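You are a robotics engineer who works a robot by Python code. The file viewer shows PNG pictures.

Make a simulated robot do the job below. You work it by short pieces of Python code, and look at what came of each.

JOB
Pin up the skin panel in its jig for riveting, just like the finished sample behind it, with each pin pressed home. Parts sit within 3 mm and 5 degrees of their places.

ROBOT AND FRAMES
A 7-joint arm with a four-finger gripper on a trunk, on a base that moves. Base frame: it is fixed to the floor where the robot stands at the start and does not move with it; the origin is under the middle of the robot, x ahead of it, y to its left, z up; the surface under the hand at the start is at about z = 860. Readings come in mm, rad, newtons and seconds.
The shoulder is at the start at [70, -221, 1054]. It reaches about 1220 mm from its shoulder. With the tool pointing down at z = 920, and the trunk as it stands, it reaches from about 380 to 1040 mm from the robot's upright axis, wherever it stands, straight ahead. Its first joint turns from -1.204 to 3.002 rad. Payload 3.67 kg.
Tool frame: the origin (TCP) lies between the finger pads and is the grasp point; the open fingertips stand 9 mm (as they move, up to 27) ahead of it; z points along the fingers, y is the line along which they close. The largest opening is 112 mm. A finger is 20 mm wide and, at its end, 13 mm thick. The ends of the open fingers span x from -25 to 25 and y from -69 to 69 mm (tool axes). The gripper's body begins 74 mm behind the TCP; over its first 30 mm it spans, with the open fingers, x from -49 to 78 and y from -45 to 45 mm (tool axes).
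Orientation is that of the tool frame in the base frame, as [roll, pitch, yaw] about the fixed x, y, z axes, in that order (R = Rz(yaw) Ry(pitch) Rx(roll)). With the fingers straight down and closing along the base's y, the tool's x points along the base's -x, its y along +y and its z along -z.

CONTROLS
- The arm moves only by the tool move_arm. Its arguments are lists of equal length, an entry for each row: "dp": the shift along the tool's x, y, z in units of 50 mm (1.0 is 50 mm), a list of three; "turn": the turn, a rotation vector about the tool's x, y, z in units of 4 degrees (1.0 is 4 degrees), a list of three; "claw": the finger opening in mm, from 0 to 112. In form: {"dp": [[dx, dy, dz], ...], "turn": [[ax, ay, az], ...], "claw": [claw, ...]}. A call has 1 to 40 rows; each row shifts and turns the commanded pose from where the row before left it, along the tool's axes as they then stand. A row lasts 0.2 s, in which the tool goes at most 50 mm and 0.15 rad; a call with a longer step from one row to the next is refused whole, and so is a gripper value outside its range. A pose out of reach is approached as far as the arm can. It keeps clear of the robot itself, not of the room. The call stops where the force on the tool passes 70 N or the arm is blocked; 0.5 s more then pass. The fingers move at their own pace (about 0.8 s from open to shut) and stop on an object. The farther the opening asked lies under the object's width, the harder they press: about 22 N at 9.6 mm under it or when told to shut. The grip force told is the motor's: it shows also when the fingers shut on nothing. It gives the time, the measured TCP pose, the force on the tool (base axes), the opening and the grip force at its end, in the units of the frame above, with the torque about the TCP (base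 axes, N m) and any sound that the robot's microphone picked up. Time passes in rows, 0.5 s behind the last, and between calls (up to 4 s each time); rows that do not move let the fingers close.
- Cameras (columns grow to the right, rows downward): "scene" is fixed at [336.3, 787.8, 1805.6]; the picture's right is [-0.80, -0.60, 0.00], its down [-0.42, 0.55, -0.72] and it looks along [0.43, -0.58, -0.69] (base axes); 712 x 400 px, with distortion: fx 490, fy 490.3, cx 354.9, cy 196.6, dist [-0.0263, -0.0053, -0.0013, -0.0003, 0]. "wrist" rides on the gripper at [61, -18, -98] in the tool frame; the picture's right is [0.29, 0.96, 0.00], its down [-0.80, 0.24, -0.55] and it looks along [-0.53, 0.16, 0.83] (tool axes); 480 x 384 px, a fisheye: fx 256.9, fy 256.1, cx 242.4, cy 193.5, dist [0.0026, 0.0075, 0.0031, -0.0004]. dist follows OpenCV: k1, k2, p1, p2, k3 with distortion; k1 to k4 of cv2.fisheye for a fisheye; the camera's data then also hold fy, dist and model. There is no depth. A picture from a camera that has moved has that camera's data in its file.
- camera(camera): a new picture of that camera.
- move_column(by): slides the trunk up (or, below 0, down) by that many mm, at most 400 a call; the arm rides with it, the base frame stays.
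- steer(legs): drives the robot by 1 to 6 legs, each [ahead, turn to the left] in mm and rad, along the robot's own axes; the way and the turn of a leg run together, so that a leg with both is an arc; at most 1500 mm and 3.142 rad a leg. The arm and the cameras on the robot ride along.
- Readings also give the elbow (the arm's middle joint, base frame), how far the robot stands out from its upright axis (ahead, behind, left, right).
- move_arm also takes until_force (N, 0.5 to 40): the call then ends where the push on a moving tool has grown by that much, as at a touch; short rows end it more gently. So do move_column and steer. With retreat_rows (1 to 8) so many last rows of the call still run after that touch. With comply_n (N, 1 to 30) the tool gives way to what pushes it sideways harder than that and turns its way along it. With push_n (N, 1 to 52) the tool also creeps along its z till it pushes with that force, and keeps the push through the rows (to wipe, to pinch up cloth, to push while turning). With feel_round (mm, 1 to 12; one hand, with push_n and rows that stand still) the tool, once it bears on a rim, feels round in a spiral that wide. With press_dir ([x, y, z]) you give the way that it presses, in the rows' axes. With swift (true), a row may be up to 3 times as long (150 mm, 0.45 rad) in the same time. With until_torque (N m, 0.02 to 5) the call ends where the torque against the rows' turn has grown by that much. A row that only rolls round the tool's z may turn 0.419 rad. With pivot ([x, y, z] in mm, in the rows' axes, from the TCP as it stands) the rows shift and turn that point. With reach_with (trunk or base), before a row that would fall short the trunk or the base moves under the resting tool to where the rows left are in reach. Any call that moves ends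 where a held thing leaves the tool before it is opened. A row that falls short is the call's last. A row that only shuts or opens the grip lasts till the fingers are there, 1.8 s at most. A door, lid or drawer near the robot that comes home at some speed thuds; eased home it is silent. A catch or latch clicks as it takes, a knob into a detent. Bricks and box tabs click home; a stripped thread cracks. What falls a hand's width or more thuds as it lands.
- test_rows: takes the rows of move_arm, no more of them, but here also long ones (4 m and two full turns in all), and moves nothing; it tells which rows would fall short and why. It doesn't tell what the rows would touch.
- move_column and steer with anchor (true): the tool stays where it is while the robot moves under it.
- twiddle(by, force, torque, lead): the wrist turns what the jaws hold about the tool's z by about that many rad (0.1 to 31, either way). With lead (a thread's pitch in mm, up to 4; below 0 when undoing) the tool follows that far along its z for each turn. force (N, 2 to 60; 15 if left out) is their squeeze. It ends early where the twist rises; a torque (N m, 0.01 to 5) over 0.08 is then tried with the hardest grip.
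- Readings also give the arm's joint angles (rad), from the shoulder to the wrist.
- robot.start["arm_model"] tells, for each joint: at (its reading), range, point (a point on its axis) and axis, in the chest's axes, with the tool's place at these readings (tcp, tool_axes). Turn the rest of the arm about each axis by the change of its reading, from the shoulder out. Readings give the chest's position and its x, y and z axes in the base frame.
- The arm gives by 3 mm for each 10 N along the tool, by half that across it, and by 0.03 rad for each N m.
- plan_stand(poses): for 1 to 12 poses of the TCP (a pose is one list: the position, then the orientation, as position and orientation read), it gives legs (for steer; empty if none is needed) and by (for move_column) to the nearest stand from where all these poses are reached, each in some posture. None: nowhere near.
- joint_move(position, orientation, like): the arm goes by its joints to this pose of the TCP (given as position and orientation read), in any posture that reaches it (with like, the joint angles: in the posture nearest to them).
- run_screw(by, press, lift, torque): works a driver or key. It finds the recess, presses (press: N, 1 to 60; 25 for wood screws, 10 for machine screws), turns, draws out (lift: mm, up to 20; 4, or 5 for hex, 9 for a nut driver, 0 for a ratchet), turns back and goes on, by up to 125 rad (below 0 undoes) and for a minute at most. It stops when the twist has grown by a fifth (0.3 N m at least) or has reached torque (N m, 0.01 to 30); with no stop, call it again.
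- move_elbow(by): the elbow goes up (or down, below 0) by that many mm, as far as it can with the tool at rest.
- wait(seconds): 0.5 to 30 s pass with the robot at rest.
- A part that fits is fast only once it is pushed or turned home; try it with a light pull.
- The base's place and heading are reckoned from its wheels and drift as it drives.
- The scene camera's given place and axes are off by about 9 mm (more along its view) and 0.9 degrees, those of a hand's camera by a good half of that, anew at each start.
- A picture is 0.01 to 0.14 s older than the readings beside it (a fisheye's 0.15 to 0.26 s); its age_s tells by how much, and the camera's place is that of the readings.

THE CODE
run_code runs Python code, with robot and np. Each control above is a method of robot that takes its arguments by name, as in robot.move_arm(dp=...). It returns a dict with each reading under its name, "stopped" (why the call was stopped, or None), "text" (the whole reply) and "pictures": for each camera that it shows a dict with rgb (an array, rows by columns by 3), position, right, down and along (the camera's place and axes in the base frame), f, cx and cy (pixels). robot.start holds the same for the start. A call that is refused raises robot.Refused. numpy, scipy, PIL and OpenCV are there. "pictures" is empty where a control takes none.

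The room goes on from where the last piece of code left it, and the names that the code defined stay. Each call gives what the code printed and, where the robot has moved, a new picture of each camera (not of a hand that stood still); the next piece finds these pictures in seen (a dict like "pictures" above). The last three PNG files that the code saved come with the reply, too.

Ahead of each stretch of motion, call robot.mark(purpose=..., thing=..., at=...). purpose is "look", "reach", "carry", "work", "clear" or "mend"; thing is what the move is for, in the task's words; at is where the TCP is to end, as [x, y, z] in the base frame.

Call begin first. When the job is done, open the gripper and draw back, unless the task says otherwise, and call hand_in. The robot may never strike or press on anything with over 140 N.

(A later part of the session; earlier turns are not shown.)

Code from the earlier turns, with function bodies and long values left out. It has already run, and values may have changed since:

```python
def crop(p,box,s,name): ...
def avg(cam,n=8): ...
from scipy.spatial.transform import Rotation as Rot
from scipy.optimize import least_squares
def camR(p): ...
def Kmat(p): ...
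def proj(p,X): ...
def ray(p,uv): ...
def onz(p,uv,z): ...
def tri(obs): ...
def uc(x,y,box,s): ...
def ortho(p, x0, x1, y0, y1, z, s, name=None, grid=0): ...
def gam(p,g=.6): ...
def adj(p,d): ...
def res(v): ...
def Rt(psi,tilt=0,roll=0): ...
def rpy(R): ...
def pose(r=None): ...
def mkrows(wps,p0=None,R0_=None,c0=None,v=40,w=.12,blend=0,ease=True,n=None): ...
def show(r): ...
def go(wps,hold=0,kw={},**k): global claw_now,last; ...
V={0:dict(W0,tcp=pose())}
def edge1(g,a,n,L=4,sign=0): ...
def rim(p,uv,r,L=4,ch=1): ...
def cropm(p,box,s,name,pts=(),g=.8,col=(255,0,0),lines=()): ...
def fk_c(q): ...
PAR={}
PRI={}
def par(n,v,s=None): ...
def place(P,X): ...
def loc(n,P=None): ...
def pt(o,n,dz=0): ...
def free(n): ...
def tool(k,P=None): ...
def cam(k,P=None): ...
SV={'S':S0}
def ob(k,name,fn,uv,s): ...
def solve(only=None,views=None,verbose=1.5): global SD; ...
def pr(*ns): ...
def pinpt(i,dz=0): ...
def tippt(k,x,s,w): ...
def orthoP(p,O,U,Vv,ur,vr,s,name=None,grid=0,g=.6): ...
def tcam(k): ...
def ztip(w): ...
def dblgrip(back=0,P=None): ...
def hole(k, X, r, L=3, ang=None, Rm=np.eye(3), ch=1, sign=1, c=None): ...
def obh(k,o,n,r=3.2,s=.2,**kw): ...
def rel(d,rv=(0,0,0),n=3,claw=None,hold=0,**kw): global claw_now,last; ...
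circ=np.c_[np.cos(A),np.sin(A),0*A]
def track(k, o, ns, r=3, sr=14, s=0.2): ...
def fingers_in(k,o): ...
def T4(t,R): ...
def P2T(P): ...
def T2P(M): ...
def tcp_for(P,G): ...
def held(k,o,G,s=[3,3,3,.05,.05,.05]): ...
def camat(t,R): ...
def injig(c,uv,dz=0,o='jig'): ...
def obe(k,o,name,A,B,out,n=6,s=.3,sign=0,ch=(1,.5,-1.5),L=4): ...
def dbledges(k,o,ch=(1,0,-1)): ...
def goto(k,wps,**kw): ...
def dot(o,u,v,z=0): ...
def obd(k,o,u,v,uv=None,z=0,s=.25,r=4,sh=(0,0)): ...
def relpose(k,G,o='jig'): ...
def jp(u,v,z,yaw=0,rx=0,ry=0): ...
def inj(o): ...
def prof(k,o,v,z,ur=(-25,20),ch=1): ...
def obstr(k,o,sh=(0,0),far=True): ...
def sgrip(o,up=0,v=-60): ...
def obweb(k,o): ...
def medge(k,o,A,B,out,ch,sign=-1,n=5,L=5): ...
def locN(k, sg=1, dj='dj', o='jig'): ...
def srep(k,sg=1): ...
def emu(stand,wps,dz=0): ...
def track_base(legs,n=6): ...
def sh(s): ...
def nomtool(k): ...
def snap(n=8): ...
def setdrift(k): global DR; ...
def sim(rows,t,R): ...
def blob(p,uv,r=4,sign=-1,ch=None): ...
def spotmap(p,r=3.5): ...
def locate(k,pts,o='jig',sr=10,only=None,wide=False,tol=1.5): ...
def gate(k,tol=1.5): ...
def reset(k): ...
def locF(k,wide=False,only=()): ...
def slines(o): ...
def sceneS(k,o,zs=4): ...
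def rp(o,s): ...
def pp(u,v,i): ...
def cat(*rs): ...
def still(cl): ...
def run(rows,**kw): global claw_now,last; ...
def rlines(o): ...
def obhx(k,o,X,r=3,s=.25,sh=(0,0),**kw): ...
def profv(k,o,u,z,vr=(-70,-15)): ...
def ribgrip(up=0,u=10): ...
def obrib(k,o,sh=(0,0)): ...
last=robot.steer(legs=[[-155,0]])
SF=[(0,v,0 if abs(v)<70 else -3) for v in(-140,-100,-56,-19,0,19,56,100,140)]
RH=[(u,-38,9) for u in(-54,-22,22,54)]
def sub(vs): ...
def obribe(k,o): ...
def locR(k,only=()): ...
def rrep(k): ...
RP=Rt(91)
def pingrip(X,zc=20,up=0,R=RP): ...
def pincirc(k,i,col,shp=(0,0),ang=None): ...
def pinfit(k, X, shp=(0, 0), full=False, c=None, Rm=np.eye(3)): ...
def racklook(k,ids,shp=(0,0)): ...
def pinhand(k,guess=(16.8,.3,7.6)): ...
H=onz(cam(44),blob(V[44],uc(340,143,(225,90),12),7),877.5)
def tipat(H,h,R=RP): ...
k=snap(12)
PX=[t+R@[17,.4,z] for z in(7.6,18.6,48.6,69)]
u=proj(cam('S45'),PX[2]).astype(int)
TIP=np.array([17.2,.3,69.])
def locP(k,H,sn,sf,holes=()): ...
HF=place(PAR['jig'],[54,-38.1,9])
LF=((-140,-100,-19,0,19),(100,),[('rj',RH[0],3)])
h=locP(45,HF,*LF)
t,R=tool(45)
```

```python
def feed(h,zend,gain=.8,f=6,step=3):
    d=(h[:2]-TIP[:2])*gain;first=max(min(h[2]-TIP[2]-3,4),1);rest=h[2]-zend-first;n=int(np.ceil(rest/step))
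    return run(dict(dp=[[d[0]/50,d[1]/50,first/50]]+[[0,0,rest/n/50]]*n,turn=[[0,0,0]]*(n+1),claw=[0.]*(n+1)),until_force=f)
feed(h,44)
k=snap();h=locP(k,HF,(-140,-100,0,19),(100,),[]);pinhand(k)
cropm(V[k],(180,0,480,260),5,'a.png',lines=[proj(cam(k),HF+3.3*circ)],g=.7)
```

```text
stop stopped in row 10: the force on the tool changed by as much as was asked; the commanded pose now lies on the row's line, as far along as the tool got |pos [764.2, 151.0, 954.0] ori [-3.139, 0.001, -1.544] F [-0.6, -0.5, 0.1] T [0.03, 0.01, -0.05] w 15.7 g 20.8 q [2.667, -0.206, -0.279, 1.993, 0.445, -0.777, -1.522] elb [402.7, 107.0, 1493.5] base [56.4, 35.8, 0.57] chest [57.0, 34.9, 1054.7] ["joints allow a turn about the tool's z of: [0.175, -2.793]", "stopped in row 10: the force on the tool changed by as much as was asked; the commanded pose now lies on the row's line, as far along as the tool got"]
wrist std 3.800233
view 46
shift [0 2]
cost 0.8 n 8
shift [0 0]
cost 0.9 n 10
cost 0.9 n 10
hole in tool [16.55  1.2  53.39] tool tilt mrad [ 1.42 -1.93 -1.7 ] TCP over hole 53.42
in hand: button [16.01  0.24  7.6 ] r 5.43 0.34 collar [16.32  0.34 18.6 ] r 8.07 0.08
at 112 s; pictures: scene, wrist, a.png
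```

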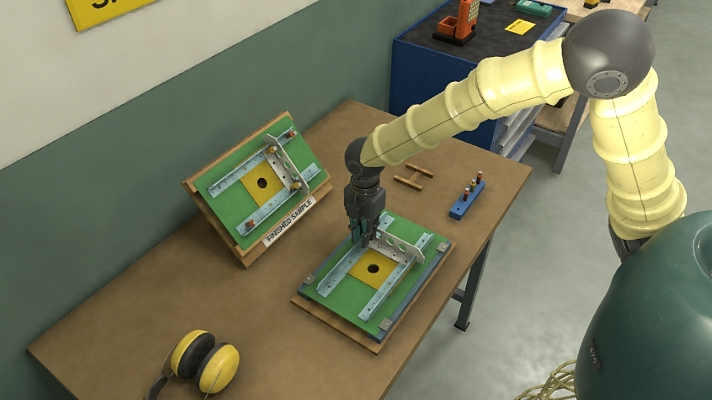

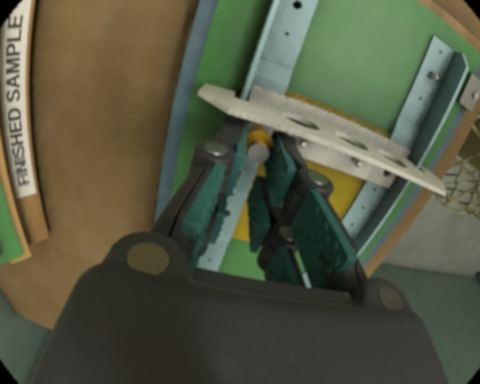

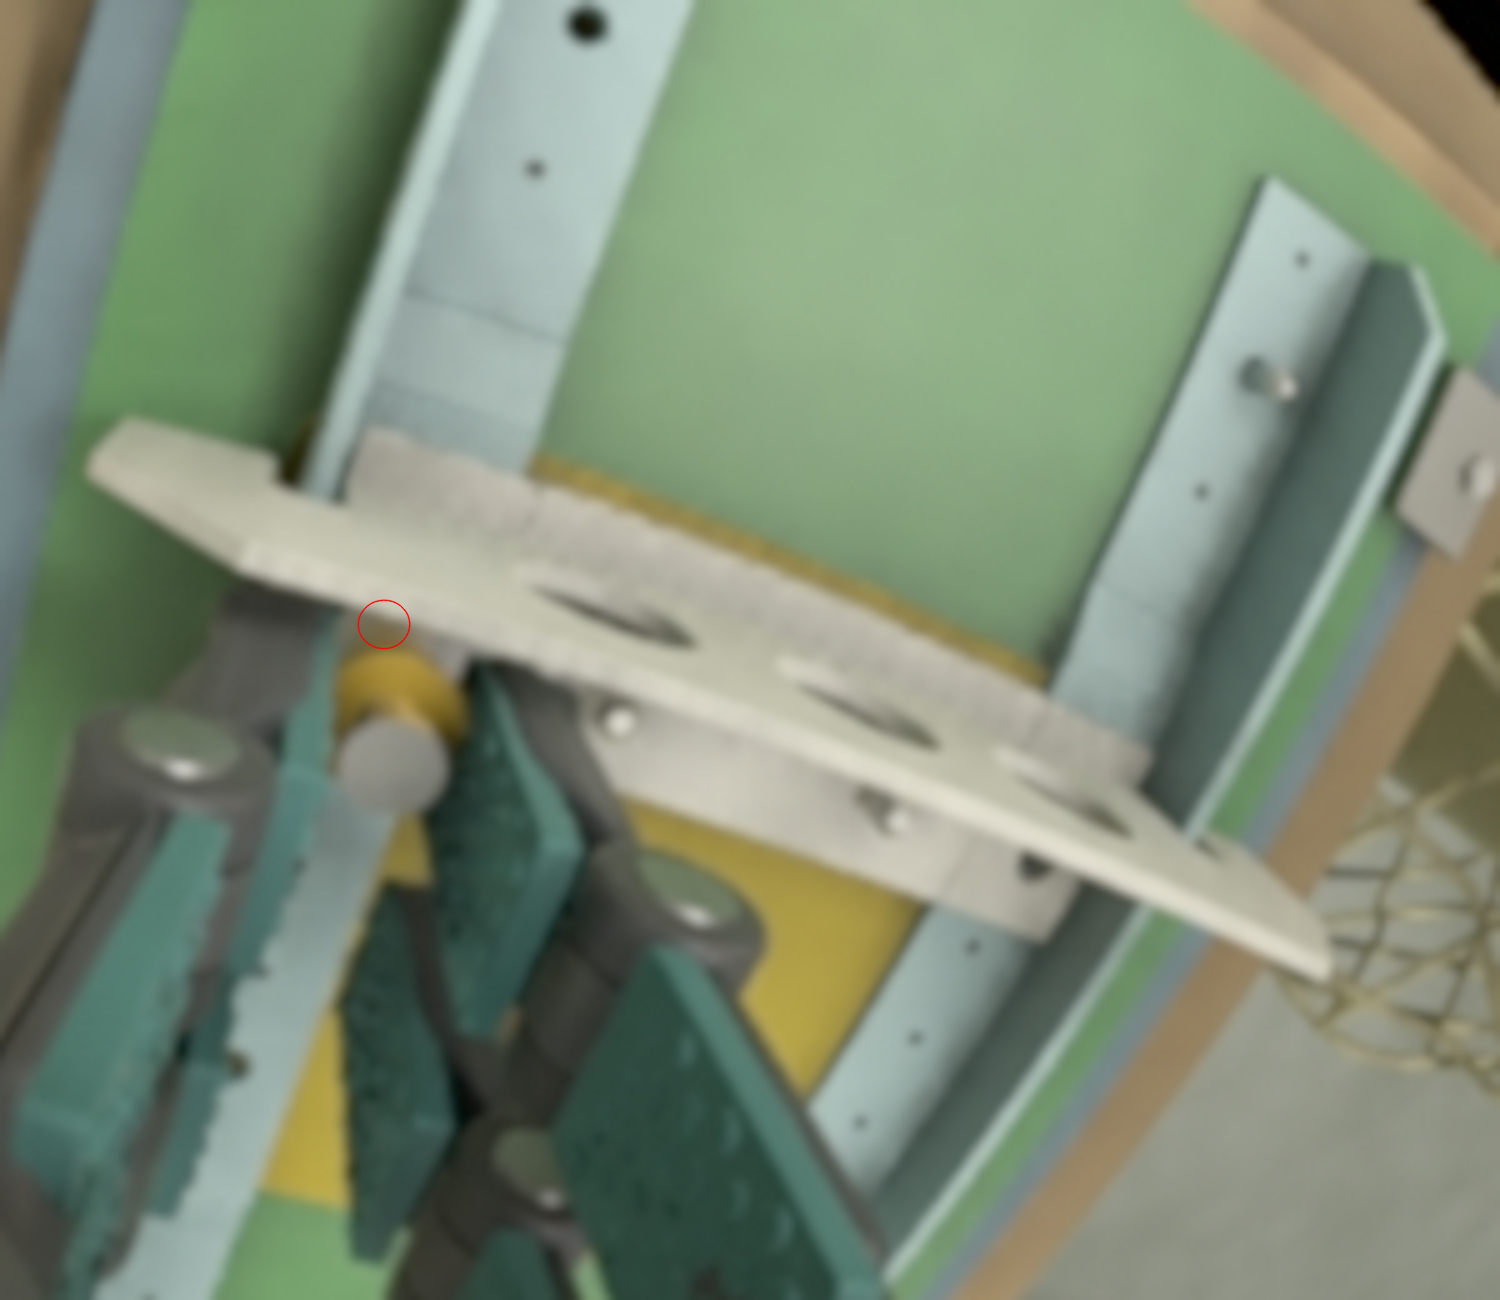

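```python
robot.mark(purpose='work',thing='first brass pin',at=(tool(46)[0]-[0,0,5]).tolist())
rel([0,.5,11.5],n=6,hold=3)
print(last['text'])
k=snap();h=locP(k,HF,(-140,-100,0,19),(100,),[]);pinhand(k)
cropm(V[k],(180,0,480,260),5,'a.png',lines=[proj(cam(k),HF+3.3*circ)],g=.7)
```

```text
stop None |pos [764.2, 152.0, 947.9] ori [-3.138, -0.009, -1.545] F [-0.3, -0.7, 12.9] T [-0.25, -0.06, -0.05] w 15.7 g 20.6 q [2.658, -0.209, -0.276, 1.995, 0.442, -0.766, -1.517] elb [407.6, 111.3, 1490.7] base [56.4, 35.8, 0.57] chest [55.4, 34.1, 1055.2] ['mean force: [-0.7, -0.86, 13.22]', "joints allow a turn about the tool's z of: [0.175, -2.793]", 'heard: snap']
t: 113.6
position: [764.2, 152.0, 947.9]
orientation: [-3.138, -0.009, -1.545]
force: [-0.3, -0.7, 12.9]
mean force: [-0.7, -0.86, 13.22]
ft_torque: [-0.25, -0.06, -0.05]
width: 15.7
grip_force: 20.6
joint angles: [2.658, -0.209, -0.276, 1.995, 0.442, -0.766, -1.517]
elbow: [407.6, 111.3, 1490.7]
joints allow a turn about the tool's z of: [0.175, -2.793]
trunk travel left (down, up): [-503.0, 337.0]
robot x, y, heading: [56.4, 35.8, 0.57]
stands out: [730.0, 280.0, 300.0, 363.0]
chest position: [55.4, 34.1, 1055.2]
chest axes: [[0.8446, 0.5354, 0.0006], [-0.5354, 0.8446, -0.0001], [-0.0006, -0.0003, 1.0]]
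heard: snap
wrist std 4.3890996
view 47
shift [1 1]
cost 1.0 n 8
shift [0 0]
cost 1.3 n 10
cost 1.3 n 10
hole in tool [16.71  0.8  47.65] tool tilt mrad [ 4.14  7.55 -1.8 ] TCP over hole 47.52
in hand: button [15.86  0.46  7.6 ] r 5.40 0.27 collar [16.57  0.4  18.6 ] r 7.80 0.06
at 114 s; pictures: scene, wrist, a.png
```

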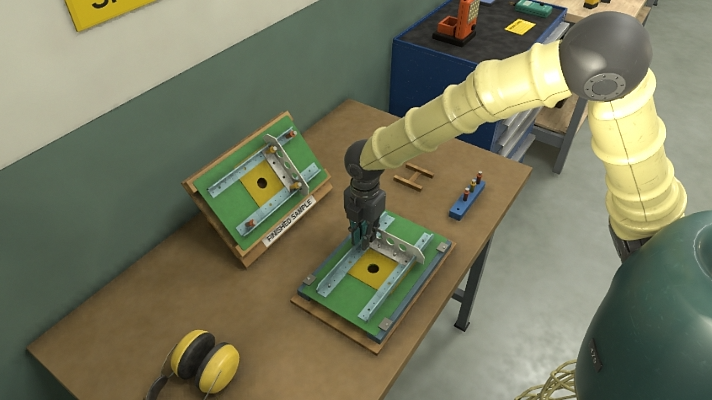

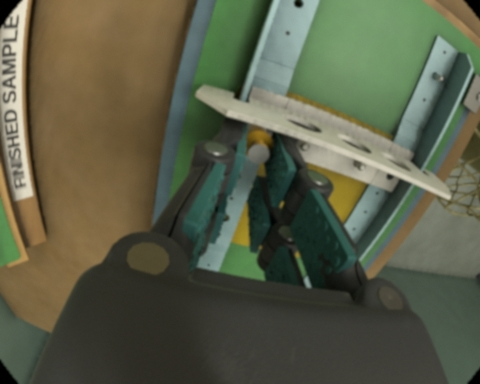

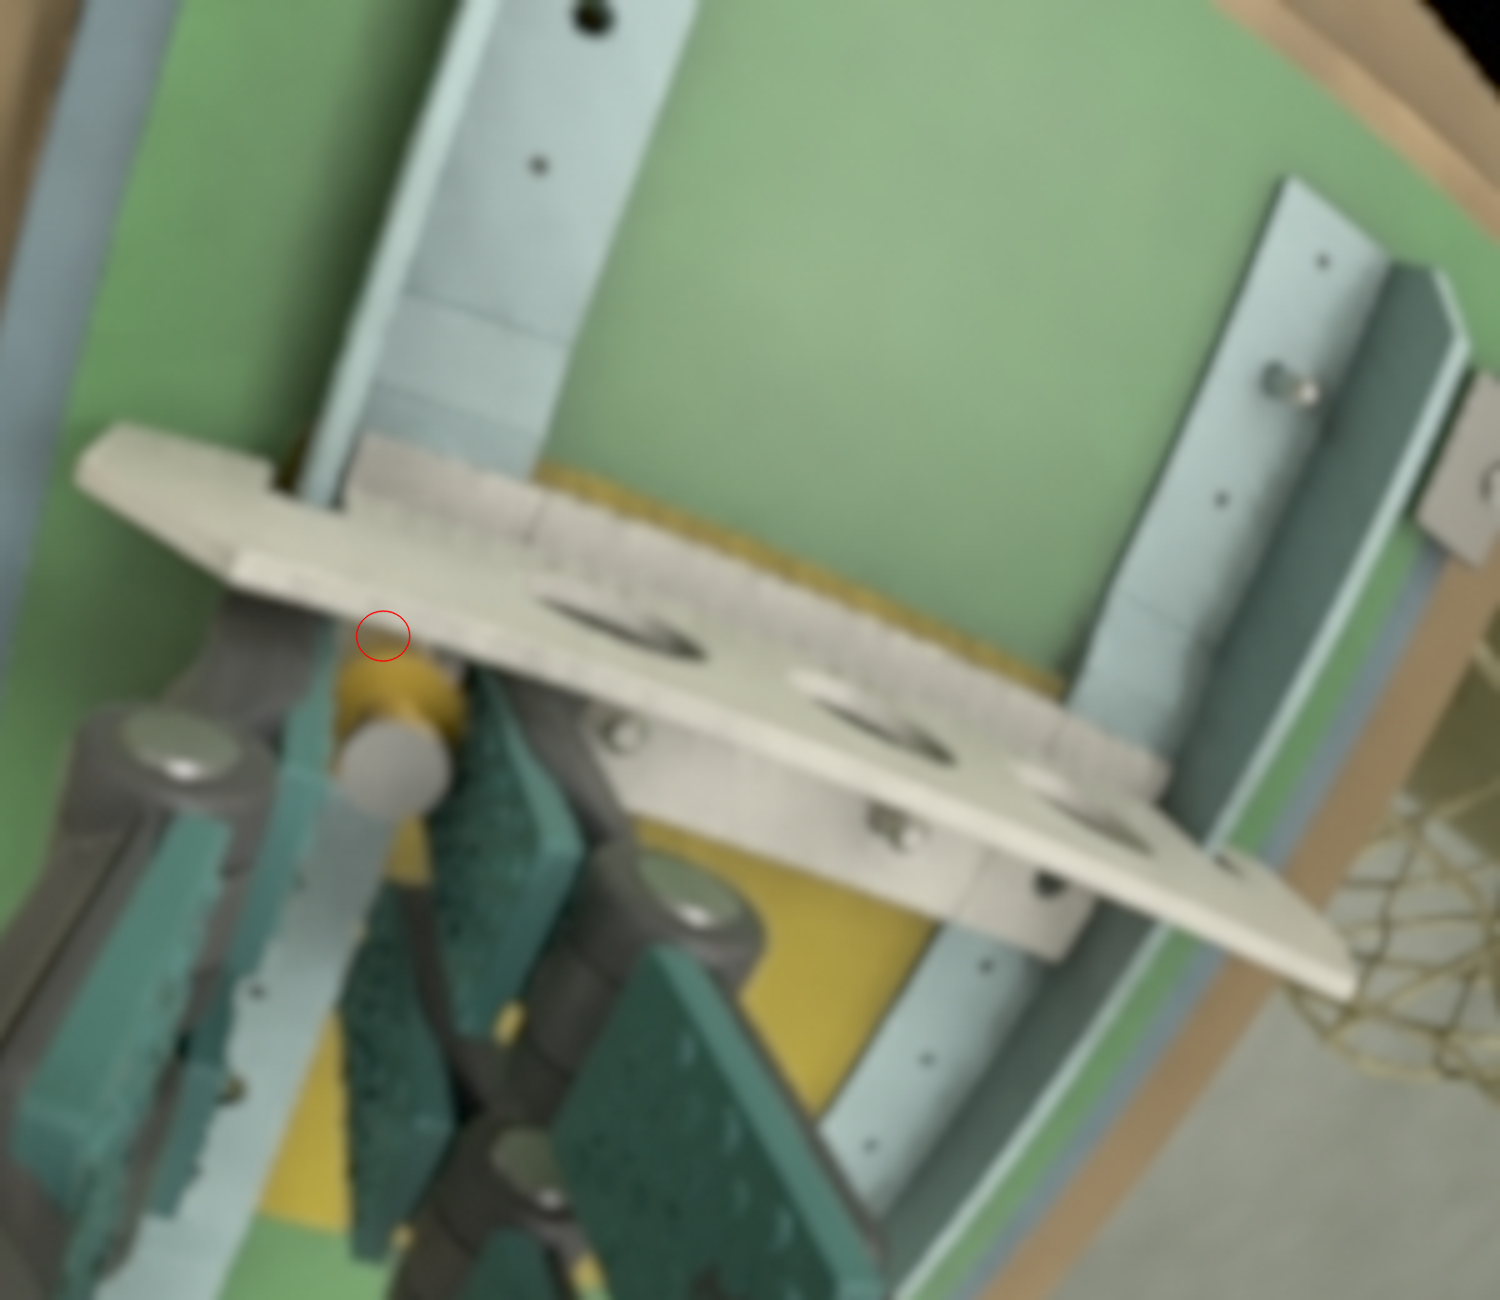

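```python
rel([0,0,-7.8],n=2,hold=3)
k=snap();h=locP(k,HF,(-140,-100,0,19),(100,),[]);pinhand(k)
```

```text
stop None |pos [764.4, 151.6, 948.1] ori [3.141, 0.003, -1.545] F [-1.1, -0.5, -7.9] T [0.12, 0.05, 0.0] w 15.7 g 21.1 q [2.663, -0.199, -0.272, 1.997, 0.442, -0.766, -1.52] elb [410.0, 105.7, 1490.9] base [56.4, 35.8, 0.57] chest [56.8, 33.9, 1055.5] ['mean force: [-0.86, -0.07, -7.08]', "joints allow a turn about the tool's z of: [0.175, -2.793]"]
wrist std 2.6028116
view 48
shift [1 2]
cost 1.3 n 8
shift [0 0]
cost 1.7 n 10
cost 1.7 n 10
hole in tool [16.78  0.85 47.8 ] tool tilt mrad [-0.09 -4.35 -1.83] TCP over hole 47.88
in hand: button [15.8   0.47  7.6 ] r 5.39 0.25 collar [16.42  0.36 18.6 ] r 7.84 0.09
at 115 s; pictures: scene, wrist
```

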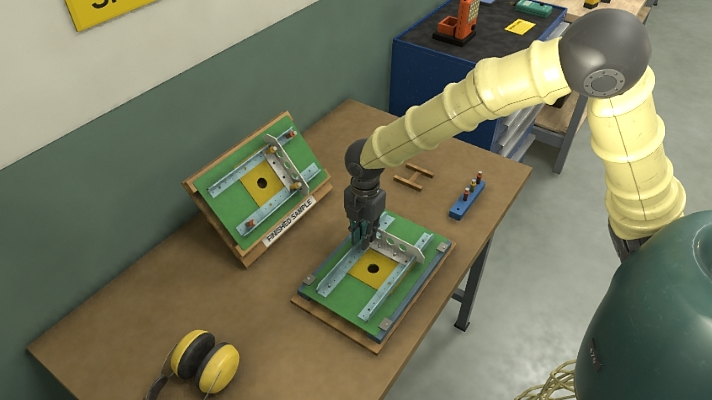

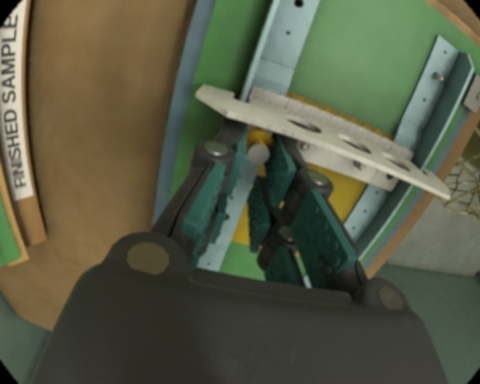

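```python
def leave_to(k,i,name0,name1,zc):
    t,R=tool(k);t=t+[0,0,2];tp,_=pingrip(pinpt(i)(PAR),zc,up=28);top=np.array([t[0],t[1],992.])
    robot.mark(purpose='clear',thing=name0,at=top.tolist())
    run(cat(still([24,30]),mkrows([(top,RP,31)],p0=t,R0_=RP,c0=30,n=3)))
    k1=snap()
    robot.mark(purpose='reach',thing=name1,at=pingrip(pinpt(i)(PAR),zc)[0].tolist())
    mid=tp+(top-tp)*.12;mid[2]=988
    go([(mid,RP,31),(tp,RP,31)],p0=top,R0_=RP,v=38,blend=.6)
    return k1,snap()
k1,k=leave_to(48,2,'first brass pin','first copper pin',25)
cropm(V[k],(190,0,350,200),6,'a.png',[proj(cam(k),pinpt(i)(PAR)) for i in(2,3)])
cropm(V[k1],(180,0,440,200),5,'b.png',[proj(cam(k1),HF+[0,0,40.5])])
```

```text
stop None |pos [766.1, 150.9, 992.9] ori [3.139, 0.006, -1.545] F [0.5, -0.2, -0.1] T [-0.01, 0.0, 0.04] w 29.8 g 0.0 q [2.717, -0.218, -0.293, 1.969, 0.429, -0.859, -1.51] elb [385.5, 100.8, 1506.1] base [56.4, 35.8, 0.57] chest [56.6, 33.9, 1055.2] ["joints allow a turn about the tool's z of: [0.175, -2.793]"]
wrist std 2.0371335
view 49
stop None |pos [646.0, -141.7, 959.2] ori [-3.14, 0.003, -1.545] F [0.5, -0.6, -0.9] T [0.02, -0.04, -0.01] w 29.8 g 0.1 q [2.932, -0.009, -0.682, 2.403, 0.251, -0.593, -1.911] elb [358.6, -58.2, 1559.7] base [56.4, 35.7, 0.57] chest [56.4, 33.8, 1056.0] ["joints allow a turn about the tool's z of: [1.396, -1.047]"]
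wrist std 2.965889
view 50
at 120 s; pictures: scene, wrist, a.png, b.png
```

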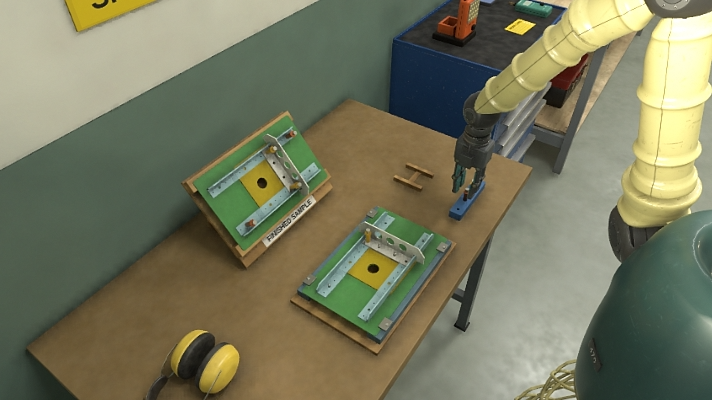

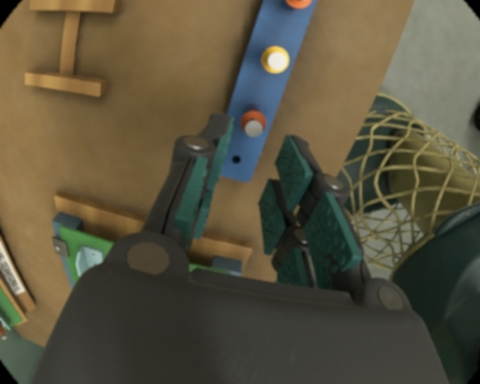

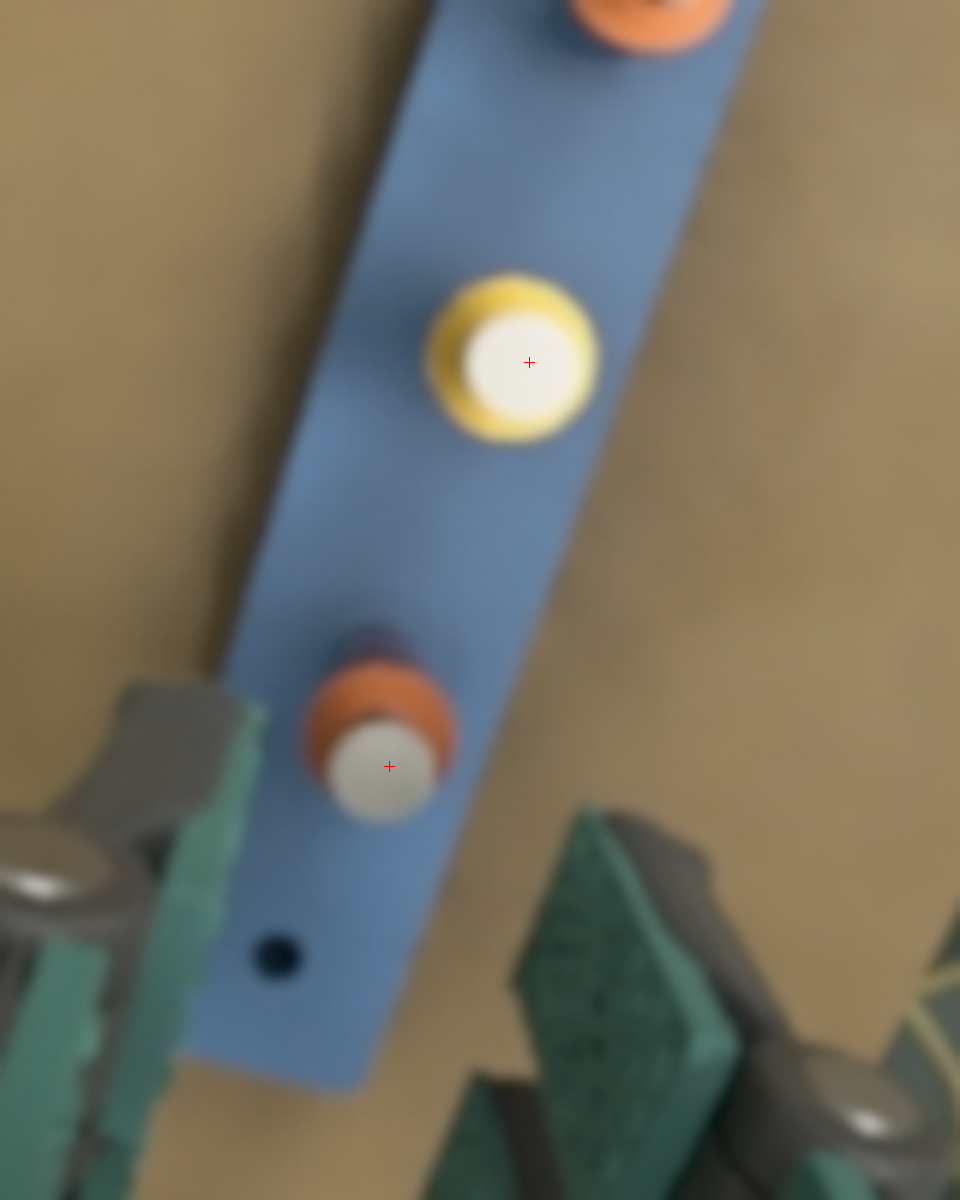

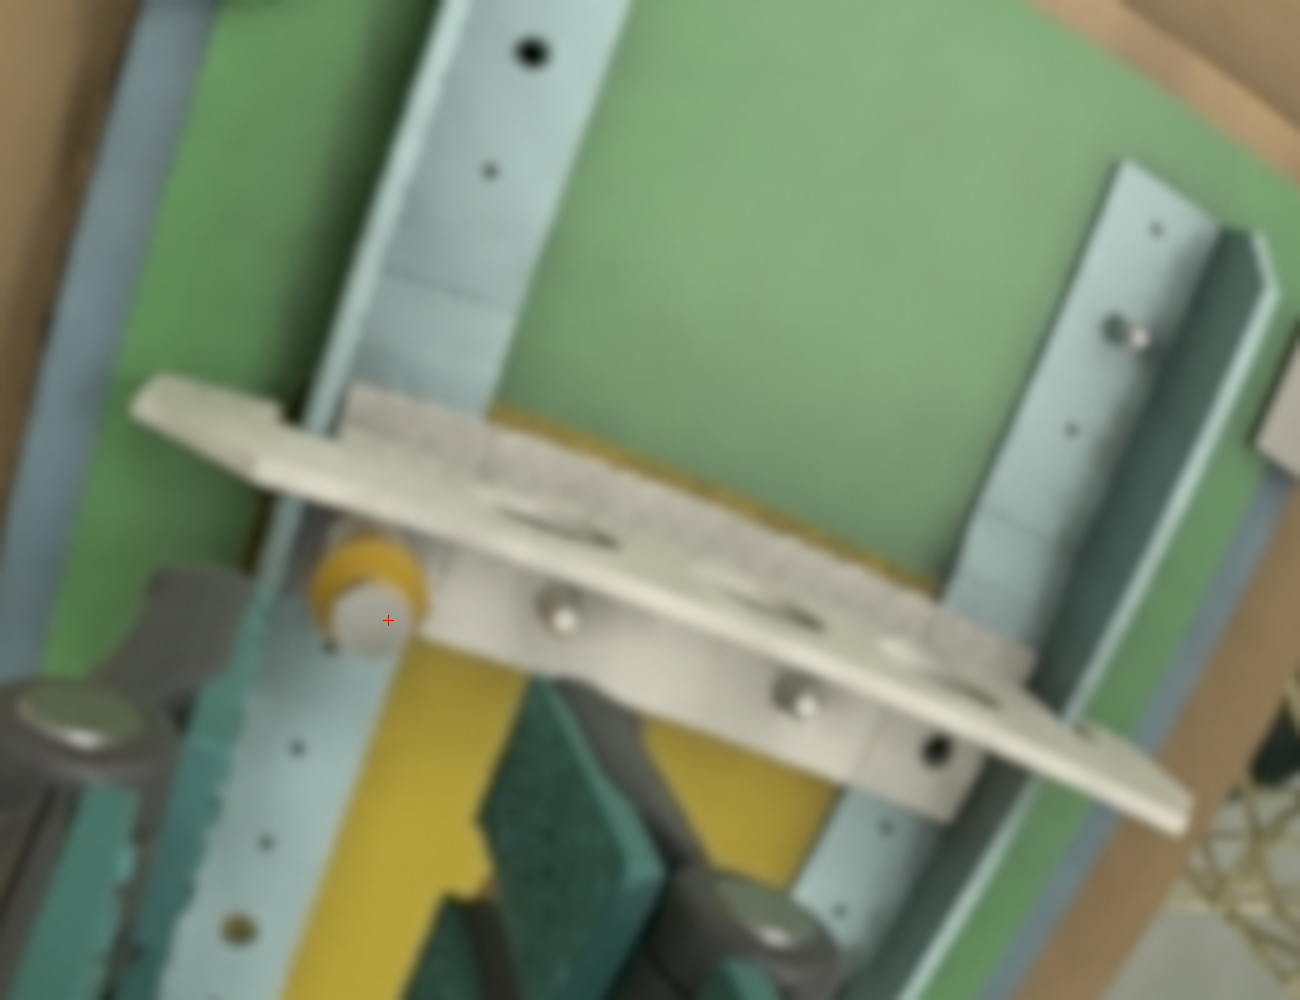

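```python
def take(k,ids,zc):
    X=racklook(k,ids,(-1,1));t,R=pingrip(X,zc);assert np.abs(t-tool(k)[0])[:2].max()<5
    goto(k,[(t+[0,0,16],R,29),(t,R,27)],v=12,blend=.5)
    k=snap();X=racklook(k,ids,(-1,1));t,R=pingrip(X,zc);t1,R1=tool(k);d=R1.T@(t-t1);print('off',d);assert np.abs(d).max()<3.5
    run(dict(dp=[(d*.7/50).tolist()]+[[0,0,0]]*4,turn=[[0,0,0]]*5,claw=[23.,19.,8.,0.,0.]))
    k=snap();racklook(k,ids[1:] if len(ids)>1 else ids,(-1,1)) if 0 else None
    return k
k=take(50,(2,3),25)
X=racklook(k,(2,3),(-1,1));t,R=tool(k);zc=(R.T@(X-t))[2];pinhand(k,(16.5,.4,zc))
cropm(V[k],(190,0,350,200),6,'a.png')
```

```text
50 button [ 645.55 -165.54  918.49] r 5.32 0.20 collar [ 645.69 -165.82  907.49] r 8.07 0.05
50 button [ 646.5  -208.05  918.49] r 5.10 0.04 collar [ 646.1  -208.09  907.49] r 8.34 0.06
cost 0.6 n 8
v50 [-0.4158, -0.535, -0.134, 0.0, -0.0001, -0.0001] +- [0.258, 0.224, 0.62, 0.002, 0.002, 0.004]
collar top in tool [17.72 -1.57 51.46]
stop None |pos [647.1, -143.8, 929.0] ori [-3.142, 0.001, -1.545] F [-0.1, 1.0, 0.3] T [0.0, -0.04, 0.02] w 26.4 g 0.0 q [2.89, 0.04, -0.668, 2.417, 0.251, -0.517, -1.911] elb [385.8, -69.6, 1550.3] base [56.4, 35.8, 0.57] chest [56.4, 33.6, 1056.0] ["joints allow a turn about the tool's z of: [1.571, -1.222]"]
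wrist std 2.3492775
view 51
51 button [ 645.8  -165.56  918.49] r 5.29 0.10 collar [ 645.93 -165.81  907.49] r 8.11 0.03
51 button [ 646.58 -207.8   918.49] r 5.13 0.23 collar [ 646.44 -207.86  907.49] r 8.23 0.04
cost 0.3 n 8
v51 [-0.6107, -0.6979, 0.0669, 0.0, -0.0001, -0.0003] +- [0.219, 0.186, 0.55, 0.002, 0.002, 0.003]
collar top in tool [15.77 -0.94 21.62]
off [-0.74 -0.93 -0.68]
stop None |pos [648.1, -142.8, 929.8] ori [3.141, 0.003, -1.546] F [-0.2, -0.3, -0.5] T [0.0, -0.01, -0.05] w 15.8 g 20.3 q [2.892, 0.04, -0.668, 2.416, 0.251, -0.52, -1.909] elb [385.8, -69.6, 1550.3] base [56.4, 35.8, 0.57] chest [56.5, 33.7, 1056.0] ['mean force: [-0.11, 0.06, 0.15]', "joints allow a turn about the tool's z of: [1.571, -1.222]"]
wrist std 3.2631586
view 52
52 button [ 645.04 -164.29  918.49] r 5.32 0.13 collar [ 645.42 -166.    907.49] r 6.80 0.36
52 button [ 646.95 -207.3   918.49] r 5.25 0.22 collar [ 647.   -207.33  907.49] r 8.23 0.06
cost 9.3 n 8
  res 52 pb2 [-0.65 -1.98]
v52 [-0.3974, -1.156, 0.095, -0.0, 0.0, 0.005] +- [0.24, 0.192, 0.594, 0.002, 0.002, 0.004]
collar top in tool [17.25  0.5  22.32]
in hand: button [15.51  0.85 11.32] r 5.32 0.13 collar [16.35  0.43 22.32] r 7.60 0.04
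at 123 s; pictures: scene, wrist, a.png
```

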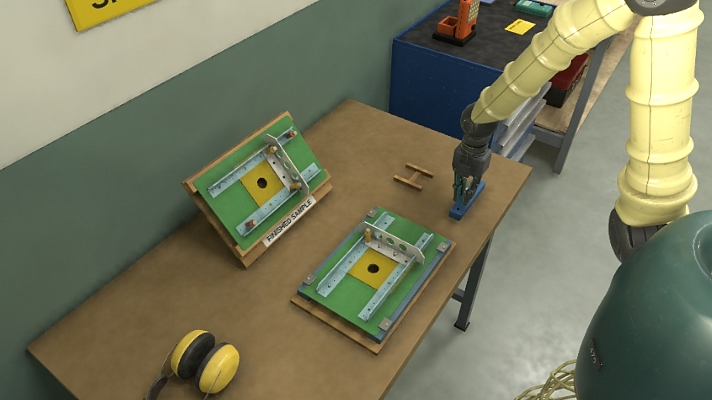

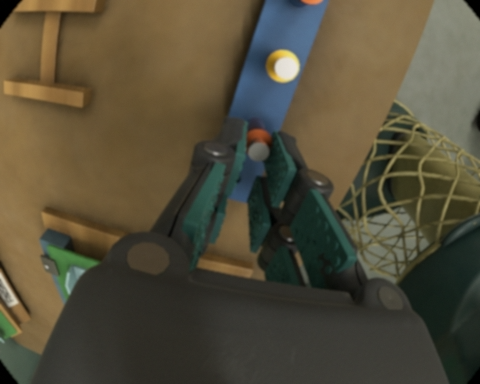

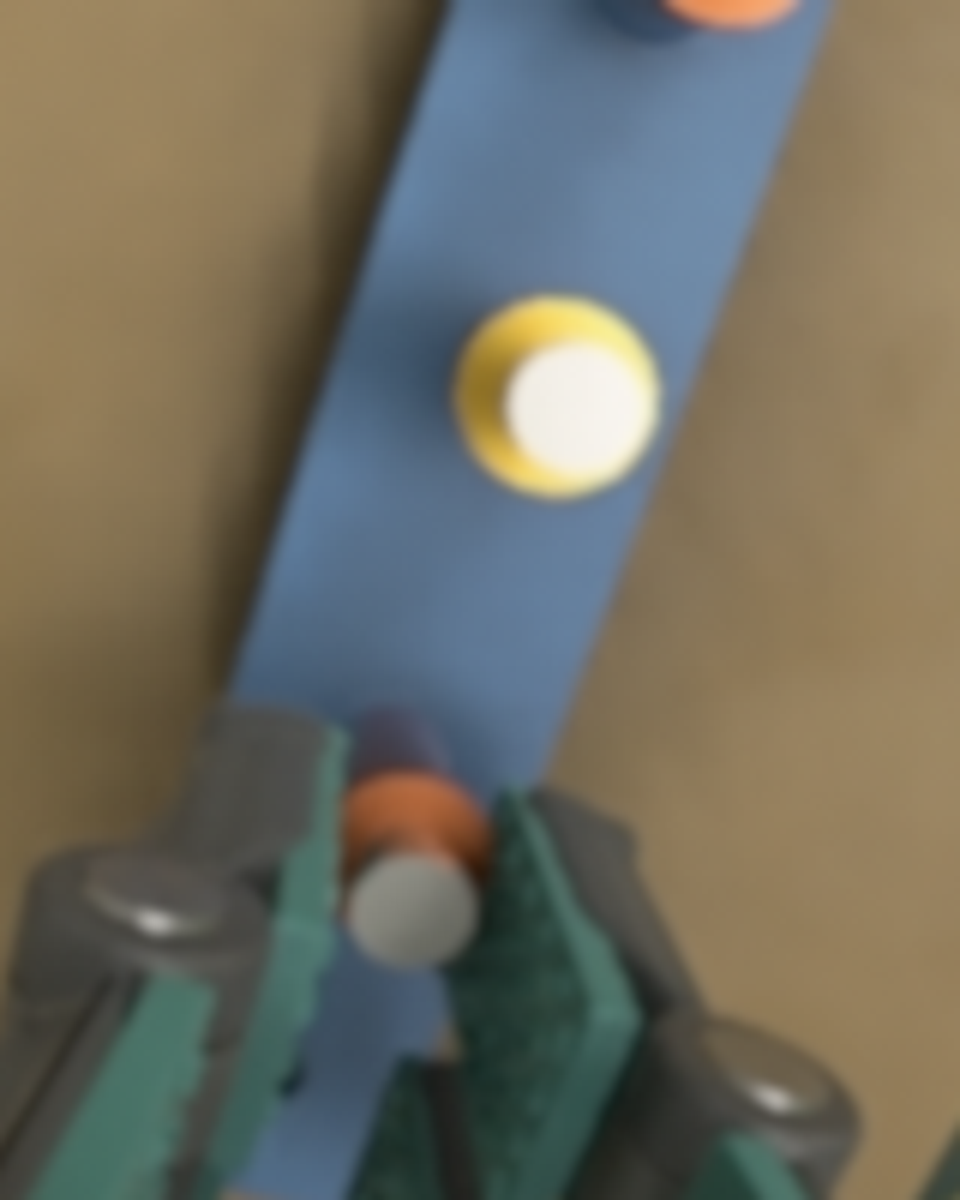

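```python
HC=place(PAR['jig'],[54.2,-119.9,3]);TIP=np.array([16.7,-1.3,72.7])
robot.mark(purpose='carry',thing='first copper pin',at=tipat(HC,-21)[0].tolist())
t,R=tool(52)
goto(52,[(t+[0,0,38],R),(t+[8,14,72],RP),(tipat(HC,36)[0]+[-6,-10,0],RP),tipat(HC,9)],v=24,blend=.5)
k=snap(12);SV['S53']=avg('scene',6)
cropm(V[k],(0,0,480,384),3,'a.png',[proj(cam(k),dot(o,*X)(PAR)) for X in SF for o in('sN','sF')])
t,R=tool(k);pinhand(k,(16,.5,11.3))
cropm(V[k],(225,90,295,170),12,'c.png',[proj(cam(k),t+R@TIP)],g=.7)
PX=[t+R@TIP]
u=proj(cam('S53'),PX[0]).astype(int);cropm(SV['S53'],(u[0]-30,u[1]-40,u[0]+30,u[1]+20),14,'b.png',[proj(cam('S53'),X) for X in PX],g=.7)
```

```text
stop None |pos [763.6, 69.1, 974.3] ori [3.139, -0.001, -1.545] F [-1.4, -0.2, 0.1] T [0.0, 0.01, -0.04] w 15.8 g 20.5 q [2.709, -0.183, -0.41, 2.059, 0.459, -0.798, -1.677] elb [400.9, 83.3, 1508.7] base [56.4, 35.8, 0.57] chest [56.5, 33.8, 1055.9] ["joints allow a turn about the tool's z of: [0.175, -2.618]"]
wrist std 3.68399
view 53
scene std 0.67855865
in hand: button [15.59  0.92 11.3 ] r 5.19 0.52 collar [16.13  0.38 22.3 ] r 7.72 0.12
at 127 s; pictures: scene, wrist, a.png, c.png, b.png
```

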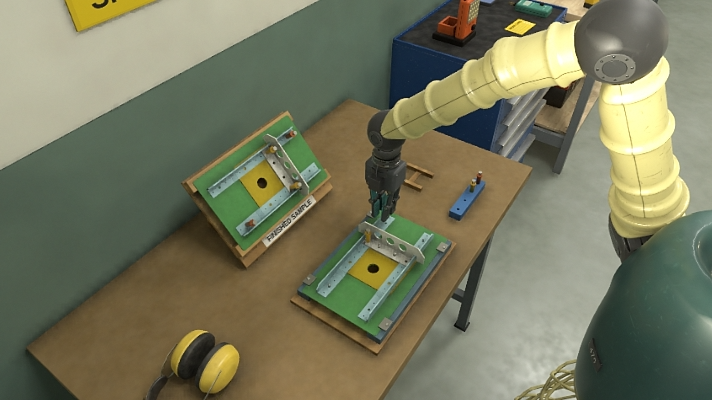

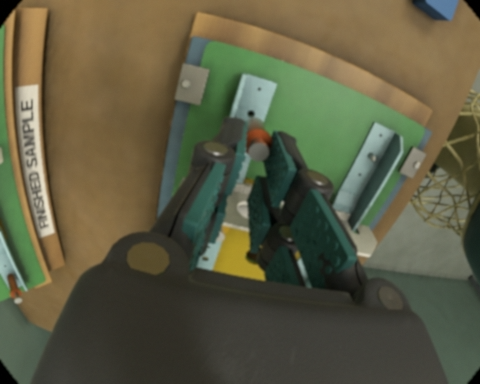

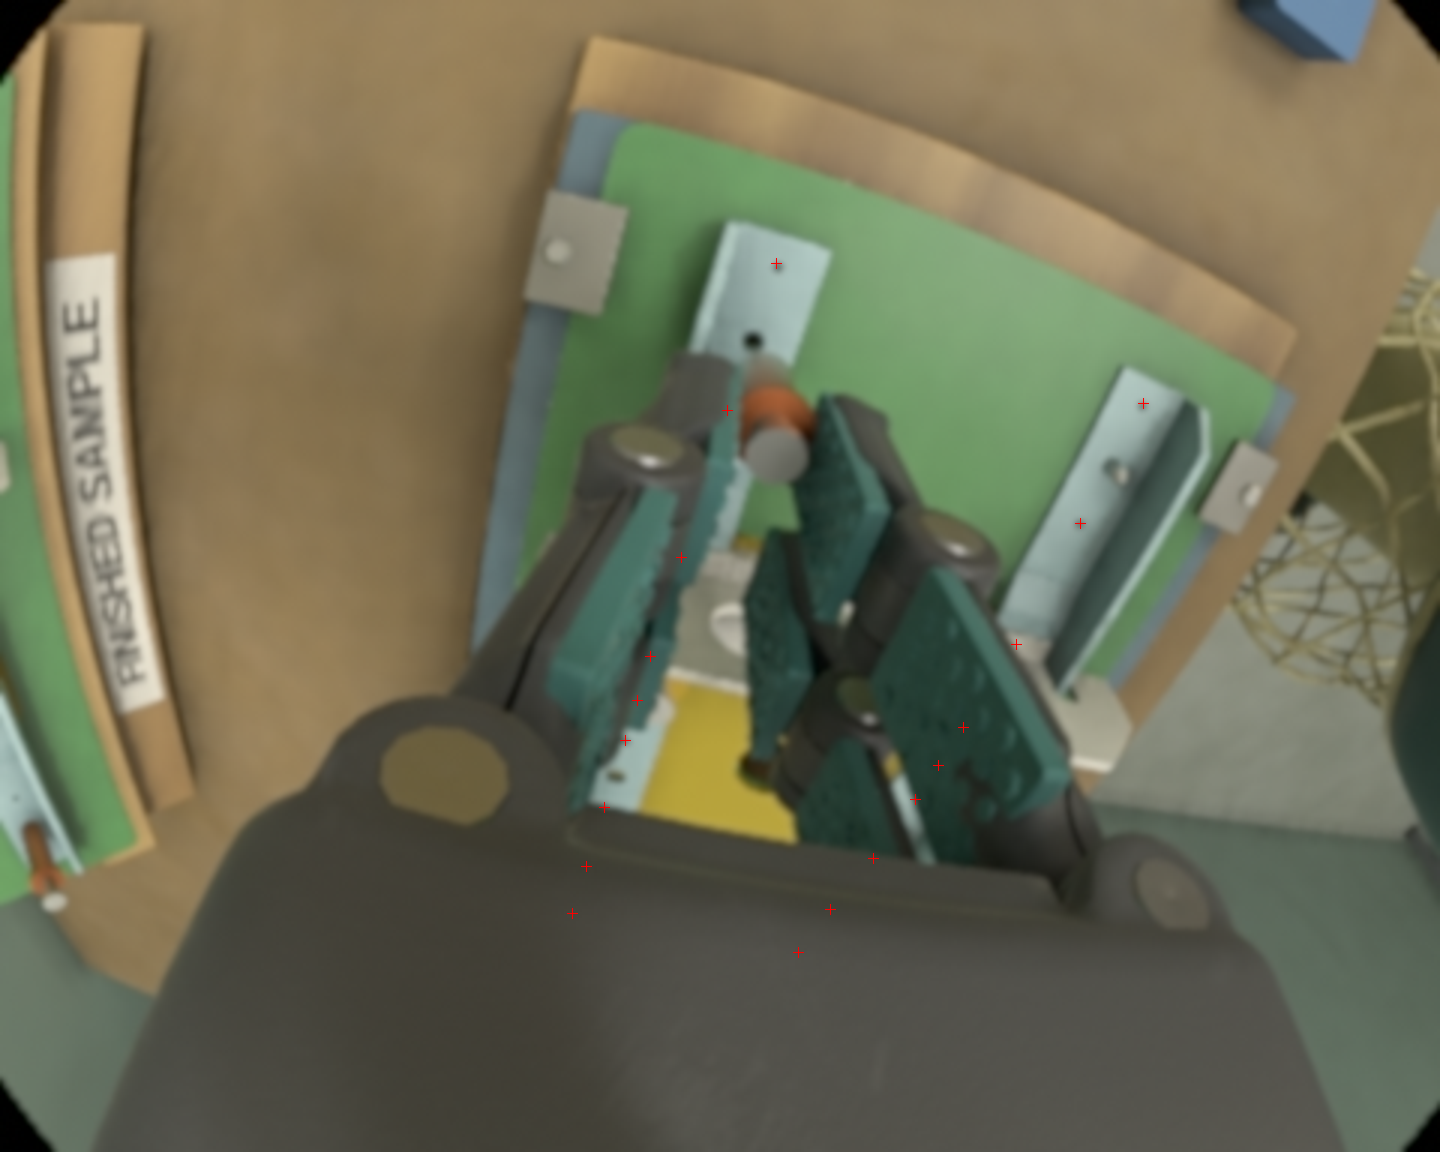

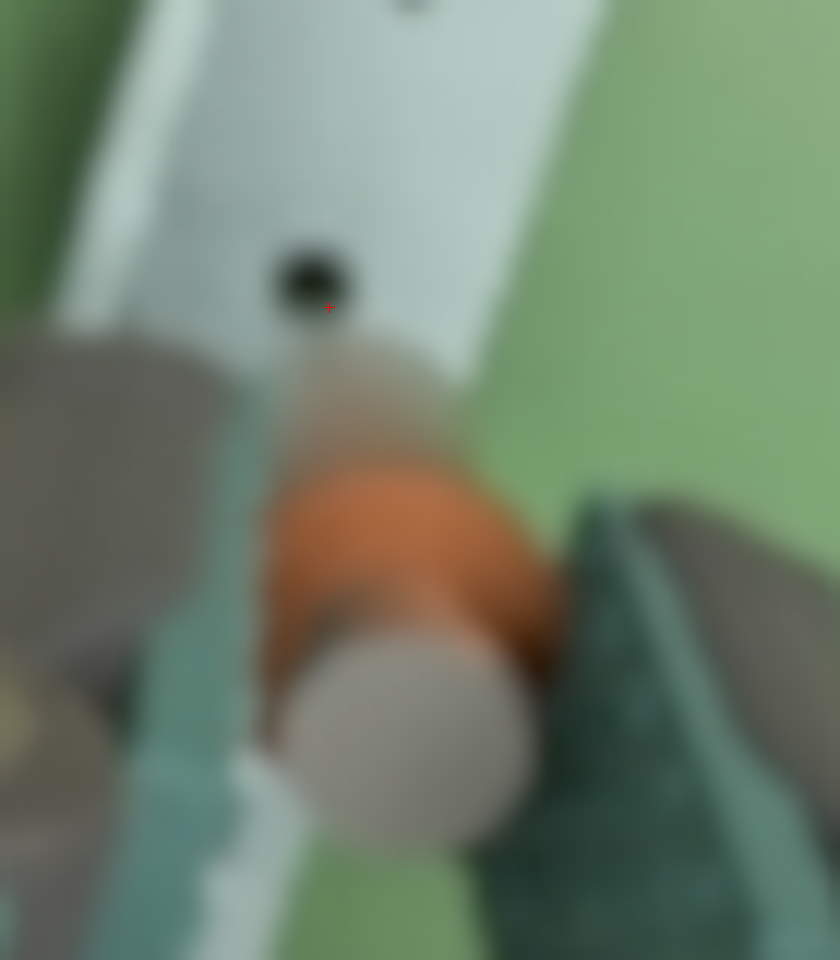

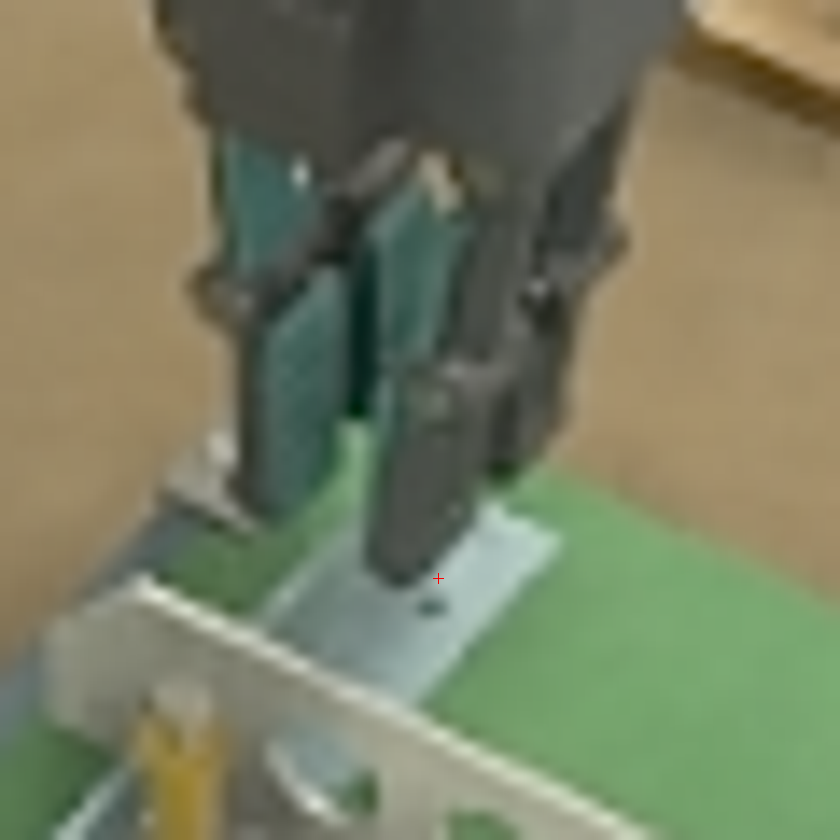

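```python
RM=np.array([[0,-1,0],[-1,0,0],[0,0,-1.]])
def circ_fixed(c,X,r,ang,ch,sign,L=3):
    g=c['f32']@np.array(ch,float);X=np.array(X,float);A=np.radians(ang)
    for it in range(2):
        D=np.c_[np.cos(A),np.sin(A),0*A]@RM.T;u=proj(c,X+r*D);n=proj(c,X+1.05*r*D)-u;n/=np.linalg.norm(n,axis=1)[:,None]
        e=np.array([edge1(g,a,b,L,sign)[0] for a,b in zip(u,n)]);Y=onz(c,e,X[2])[:,:2]
        o=least_squares(lambda a:np.linalg.norm(Y-a,axis=1)-r,X[:2],loss='soft_l1',f_scale=.1);X[:2]=o.x
    return X,round(float(np.sqrt(np.mean(o.fun**2))),2)
def axis(k,zb,x=16,chb=(0,0,1),sb=1):
    c=tcam(k)
    print(k,'button',*circ_fixed(c,[x,.5,zb],5.1,np.arange(200,345,8),(-.5,0,1),-1),'collar',*circ_fixed(c,[x,.4,zb+11.8],8,np.arange(225,320,6),(1,.3,-1),-1),'shoulder',*circ_fixed(c,[x+.3,0,zb+40.3],5,np.arange(215,335,6),chb,sb))
axis(52,11.3);axis(53,11.3);axis(44,7.6)
k=53;h=locP(k,HC,(-140,-100),(140,));print('hole seen',onz(tcam(k),blob(V[k],uc(313,282,(225,90),12),5),h[2]))
c=tcam(k);AX=lambda z:np.array([15.9,.4,0])+np.array([.012,-.035,1])*(z-23)+[0,0,23]
cropm(V[k],(235,100,280,150),20,'c.png',[proj(c,AX(66))],lines=[proj(c,AX(z)+r*circ) for z,r in((51.4,5),(22.3,8),(11.3,5))],g=1)
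```

```text
52 button [15.8   0.74 11.3 ] 0.11 collar [15.67  0.56 23.1 ] 0.04 shoulder [15.91 -1.23 51.6 ] 0.34
53 button [15.66  0.76 11.3 ] 0.13 collar [15.59  0.58 23.1 ] 0.09 shoulder [16.27  0.36 51.6 ] 0.55
44 button [15.84  0.57  7.6 ] 0.12 collar [16.03  0.56 19.4 ] 0.12 shoulder [18.06 -0.34 47.9 ] 0.17
shift [-1  1]
cost 0.5 n 4
shift [0 1]
cost 1.6 n 6
cost 1.6 n 6
hole in tool [15.55 -1.55 81.41] tool tilt mrad [-4.18  2.44 -0.67] TCP over hole 81.38
hole seen [15.72 -1.78 81.41]
at 127 s; pictures: c.png
```

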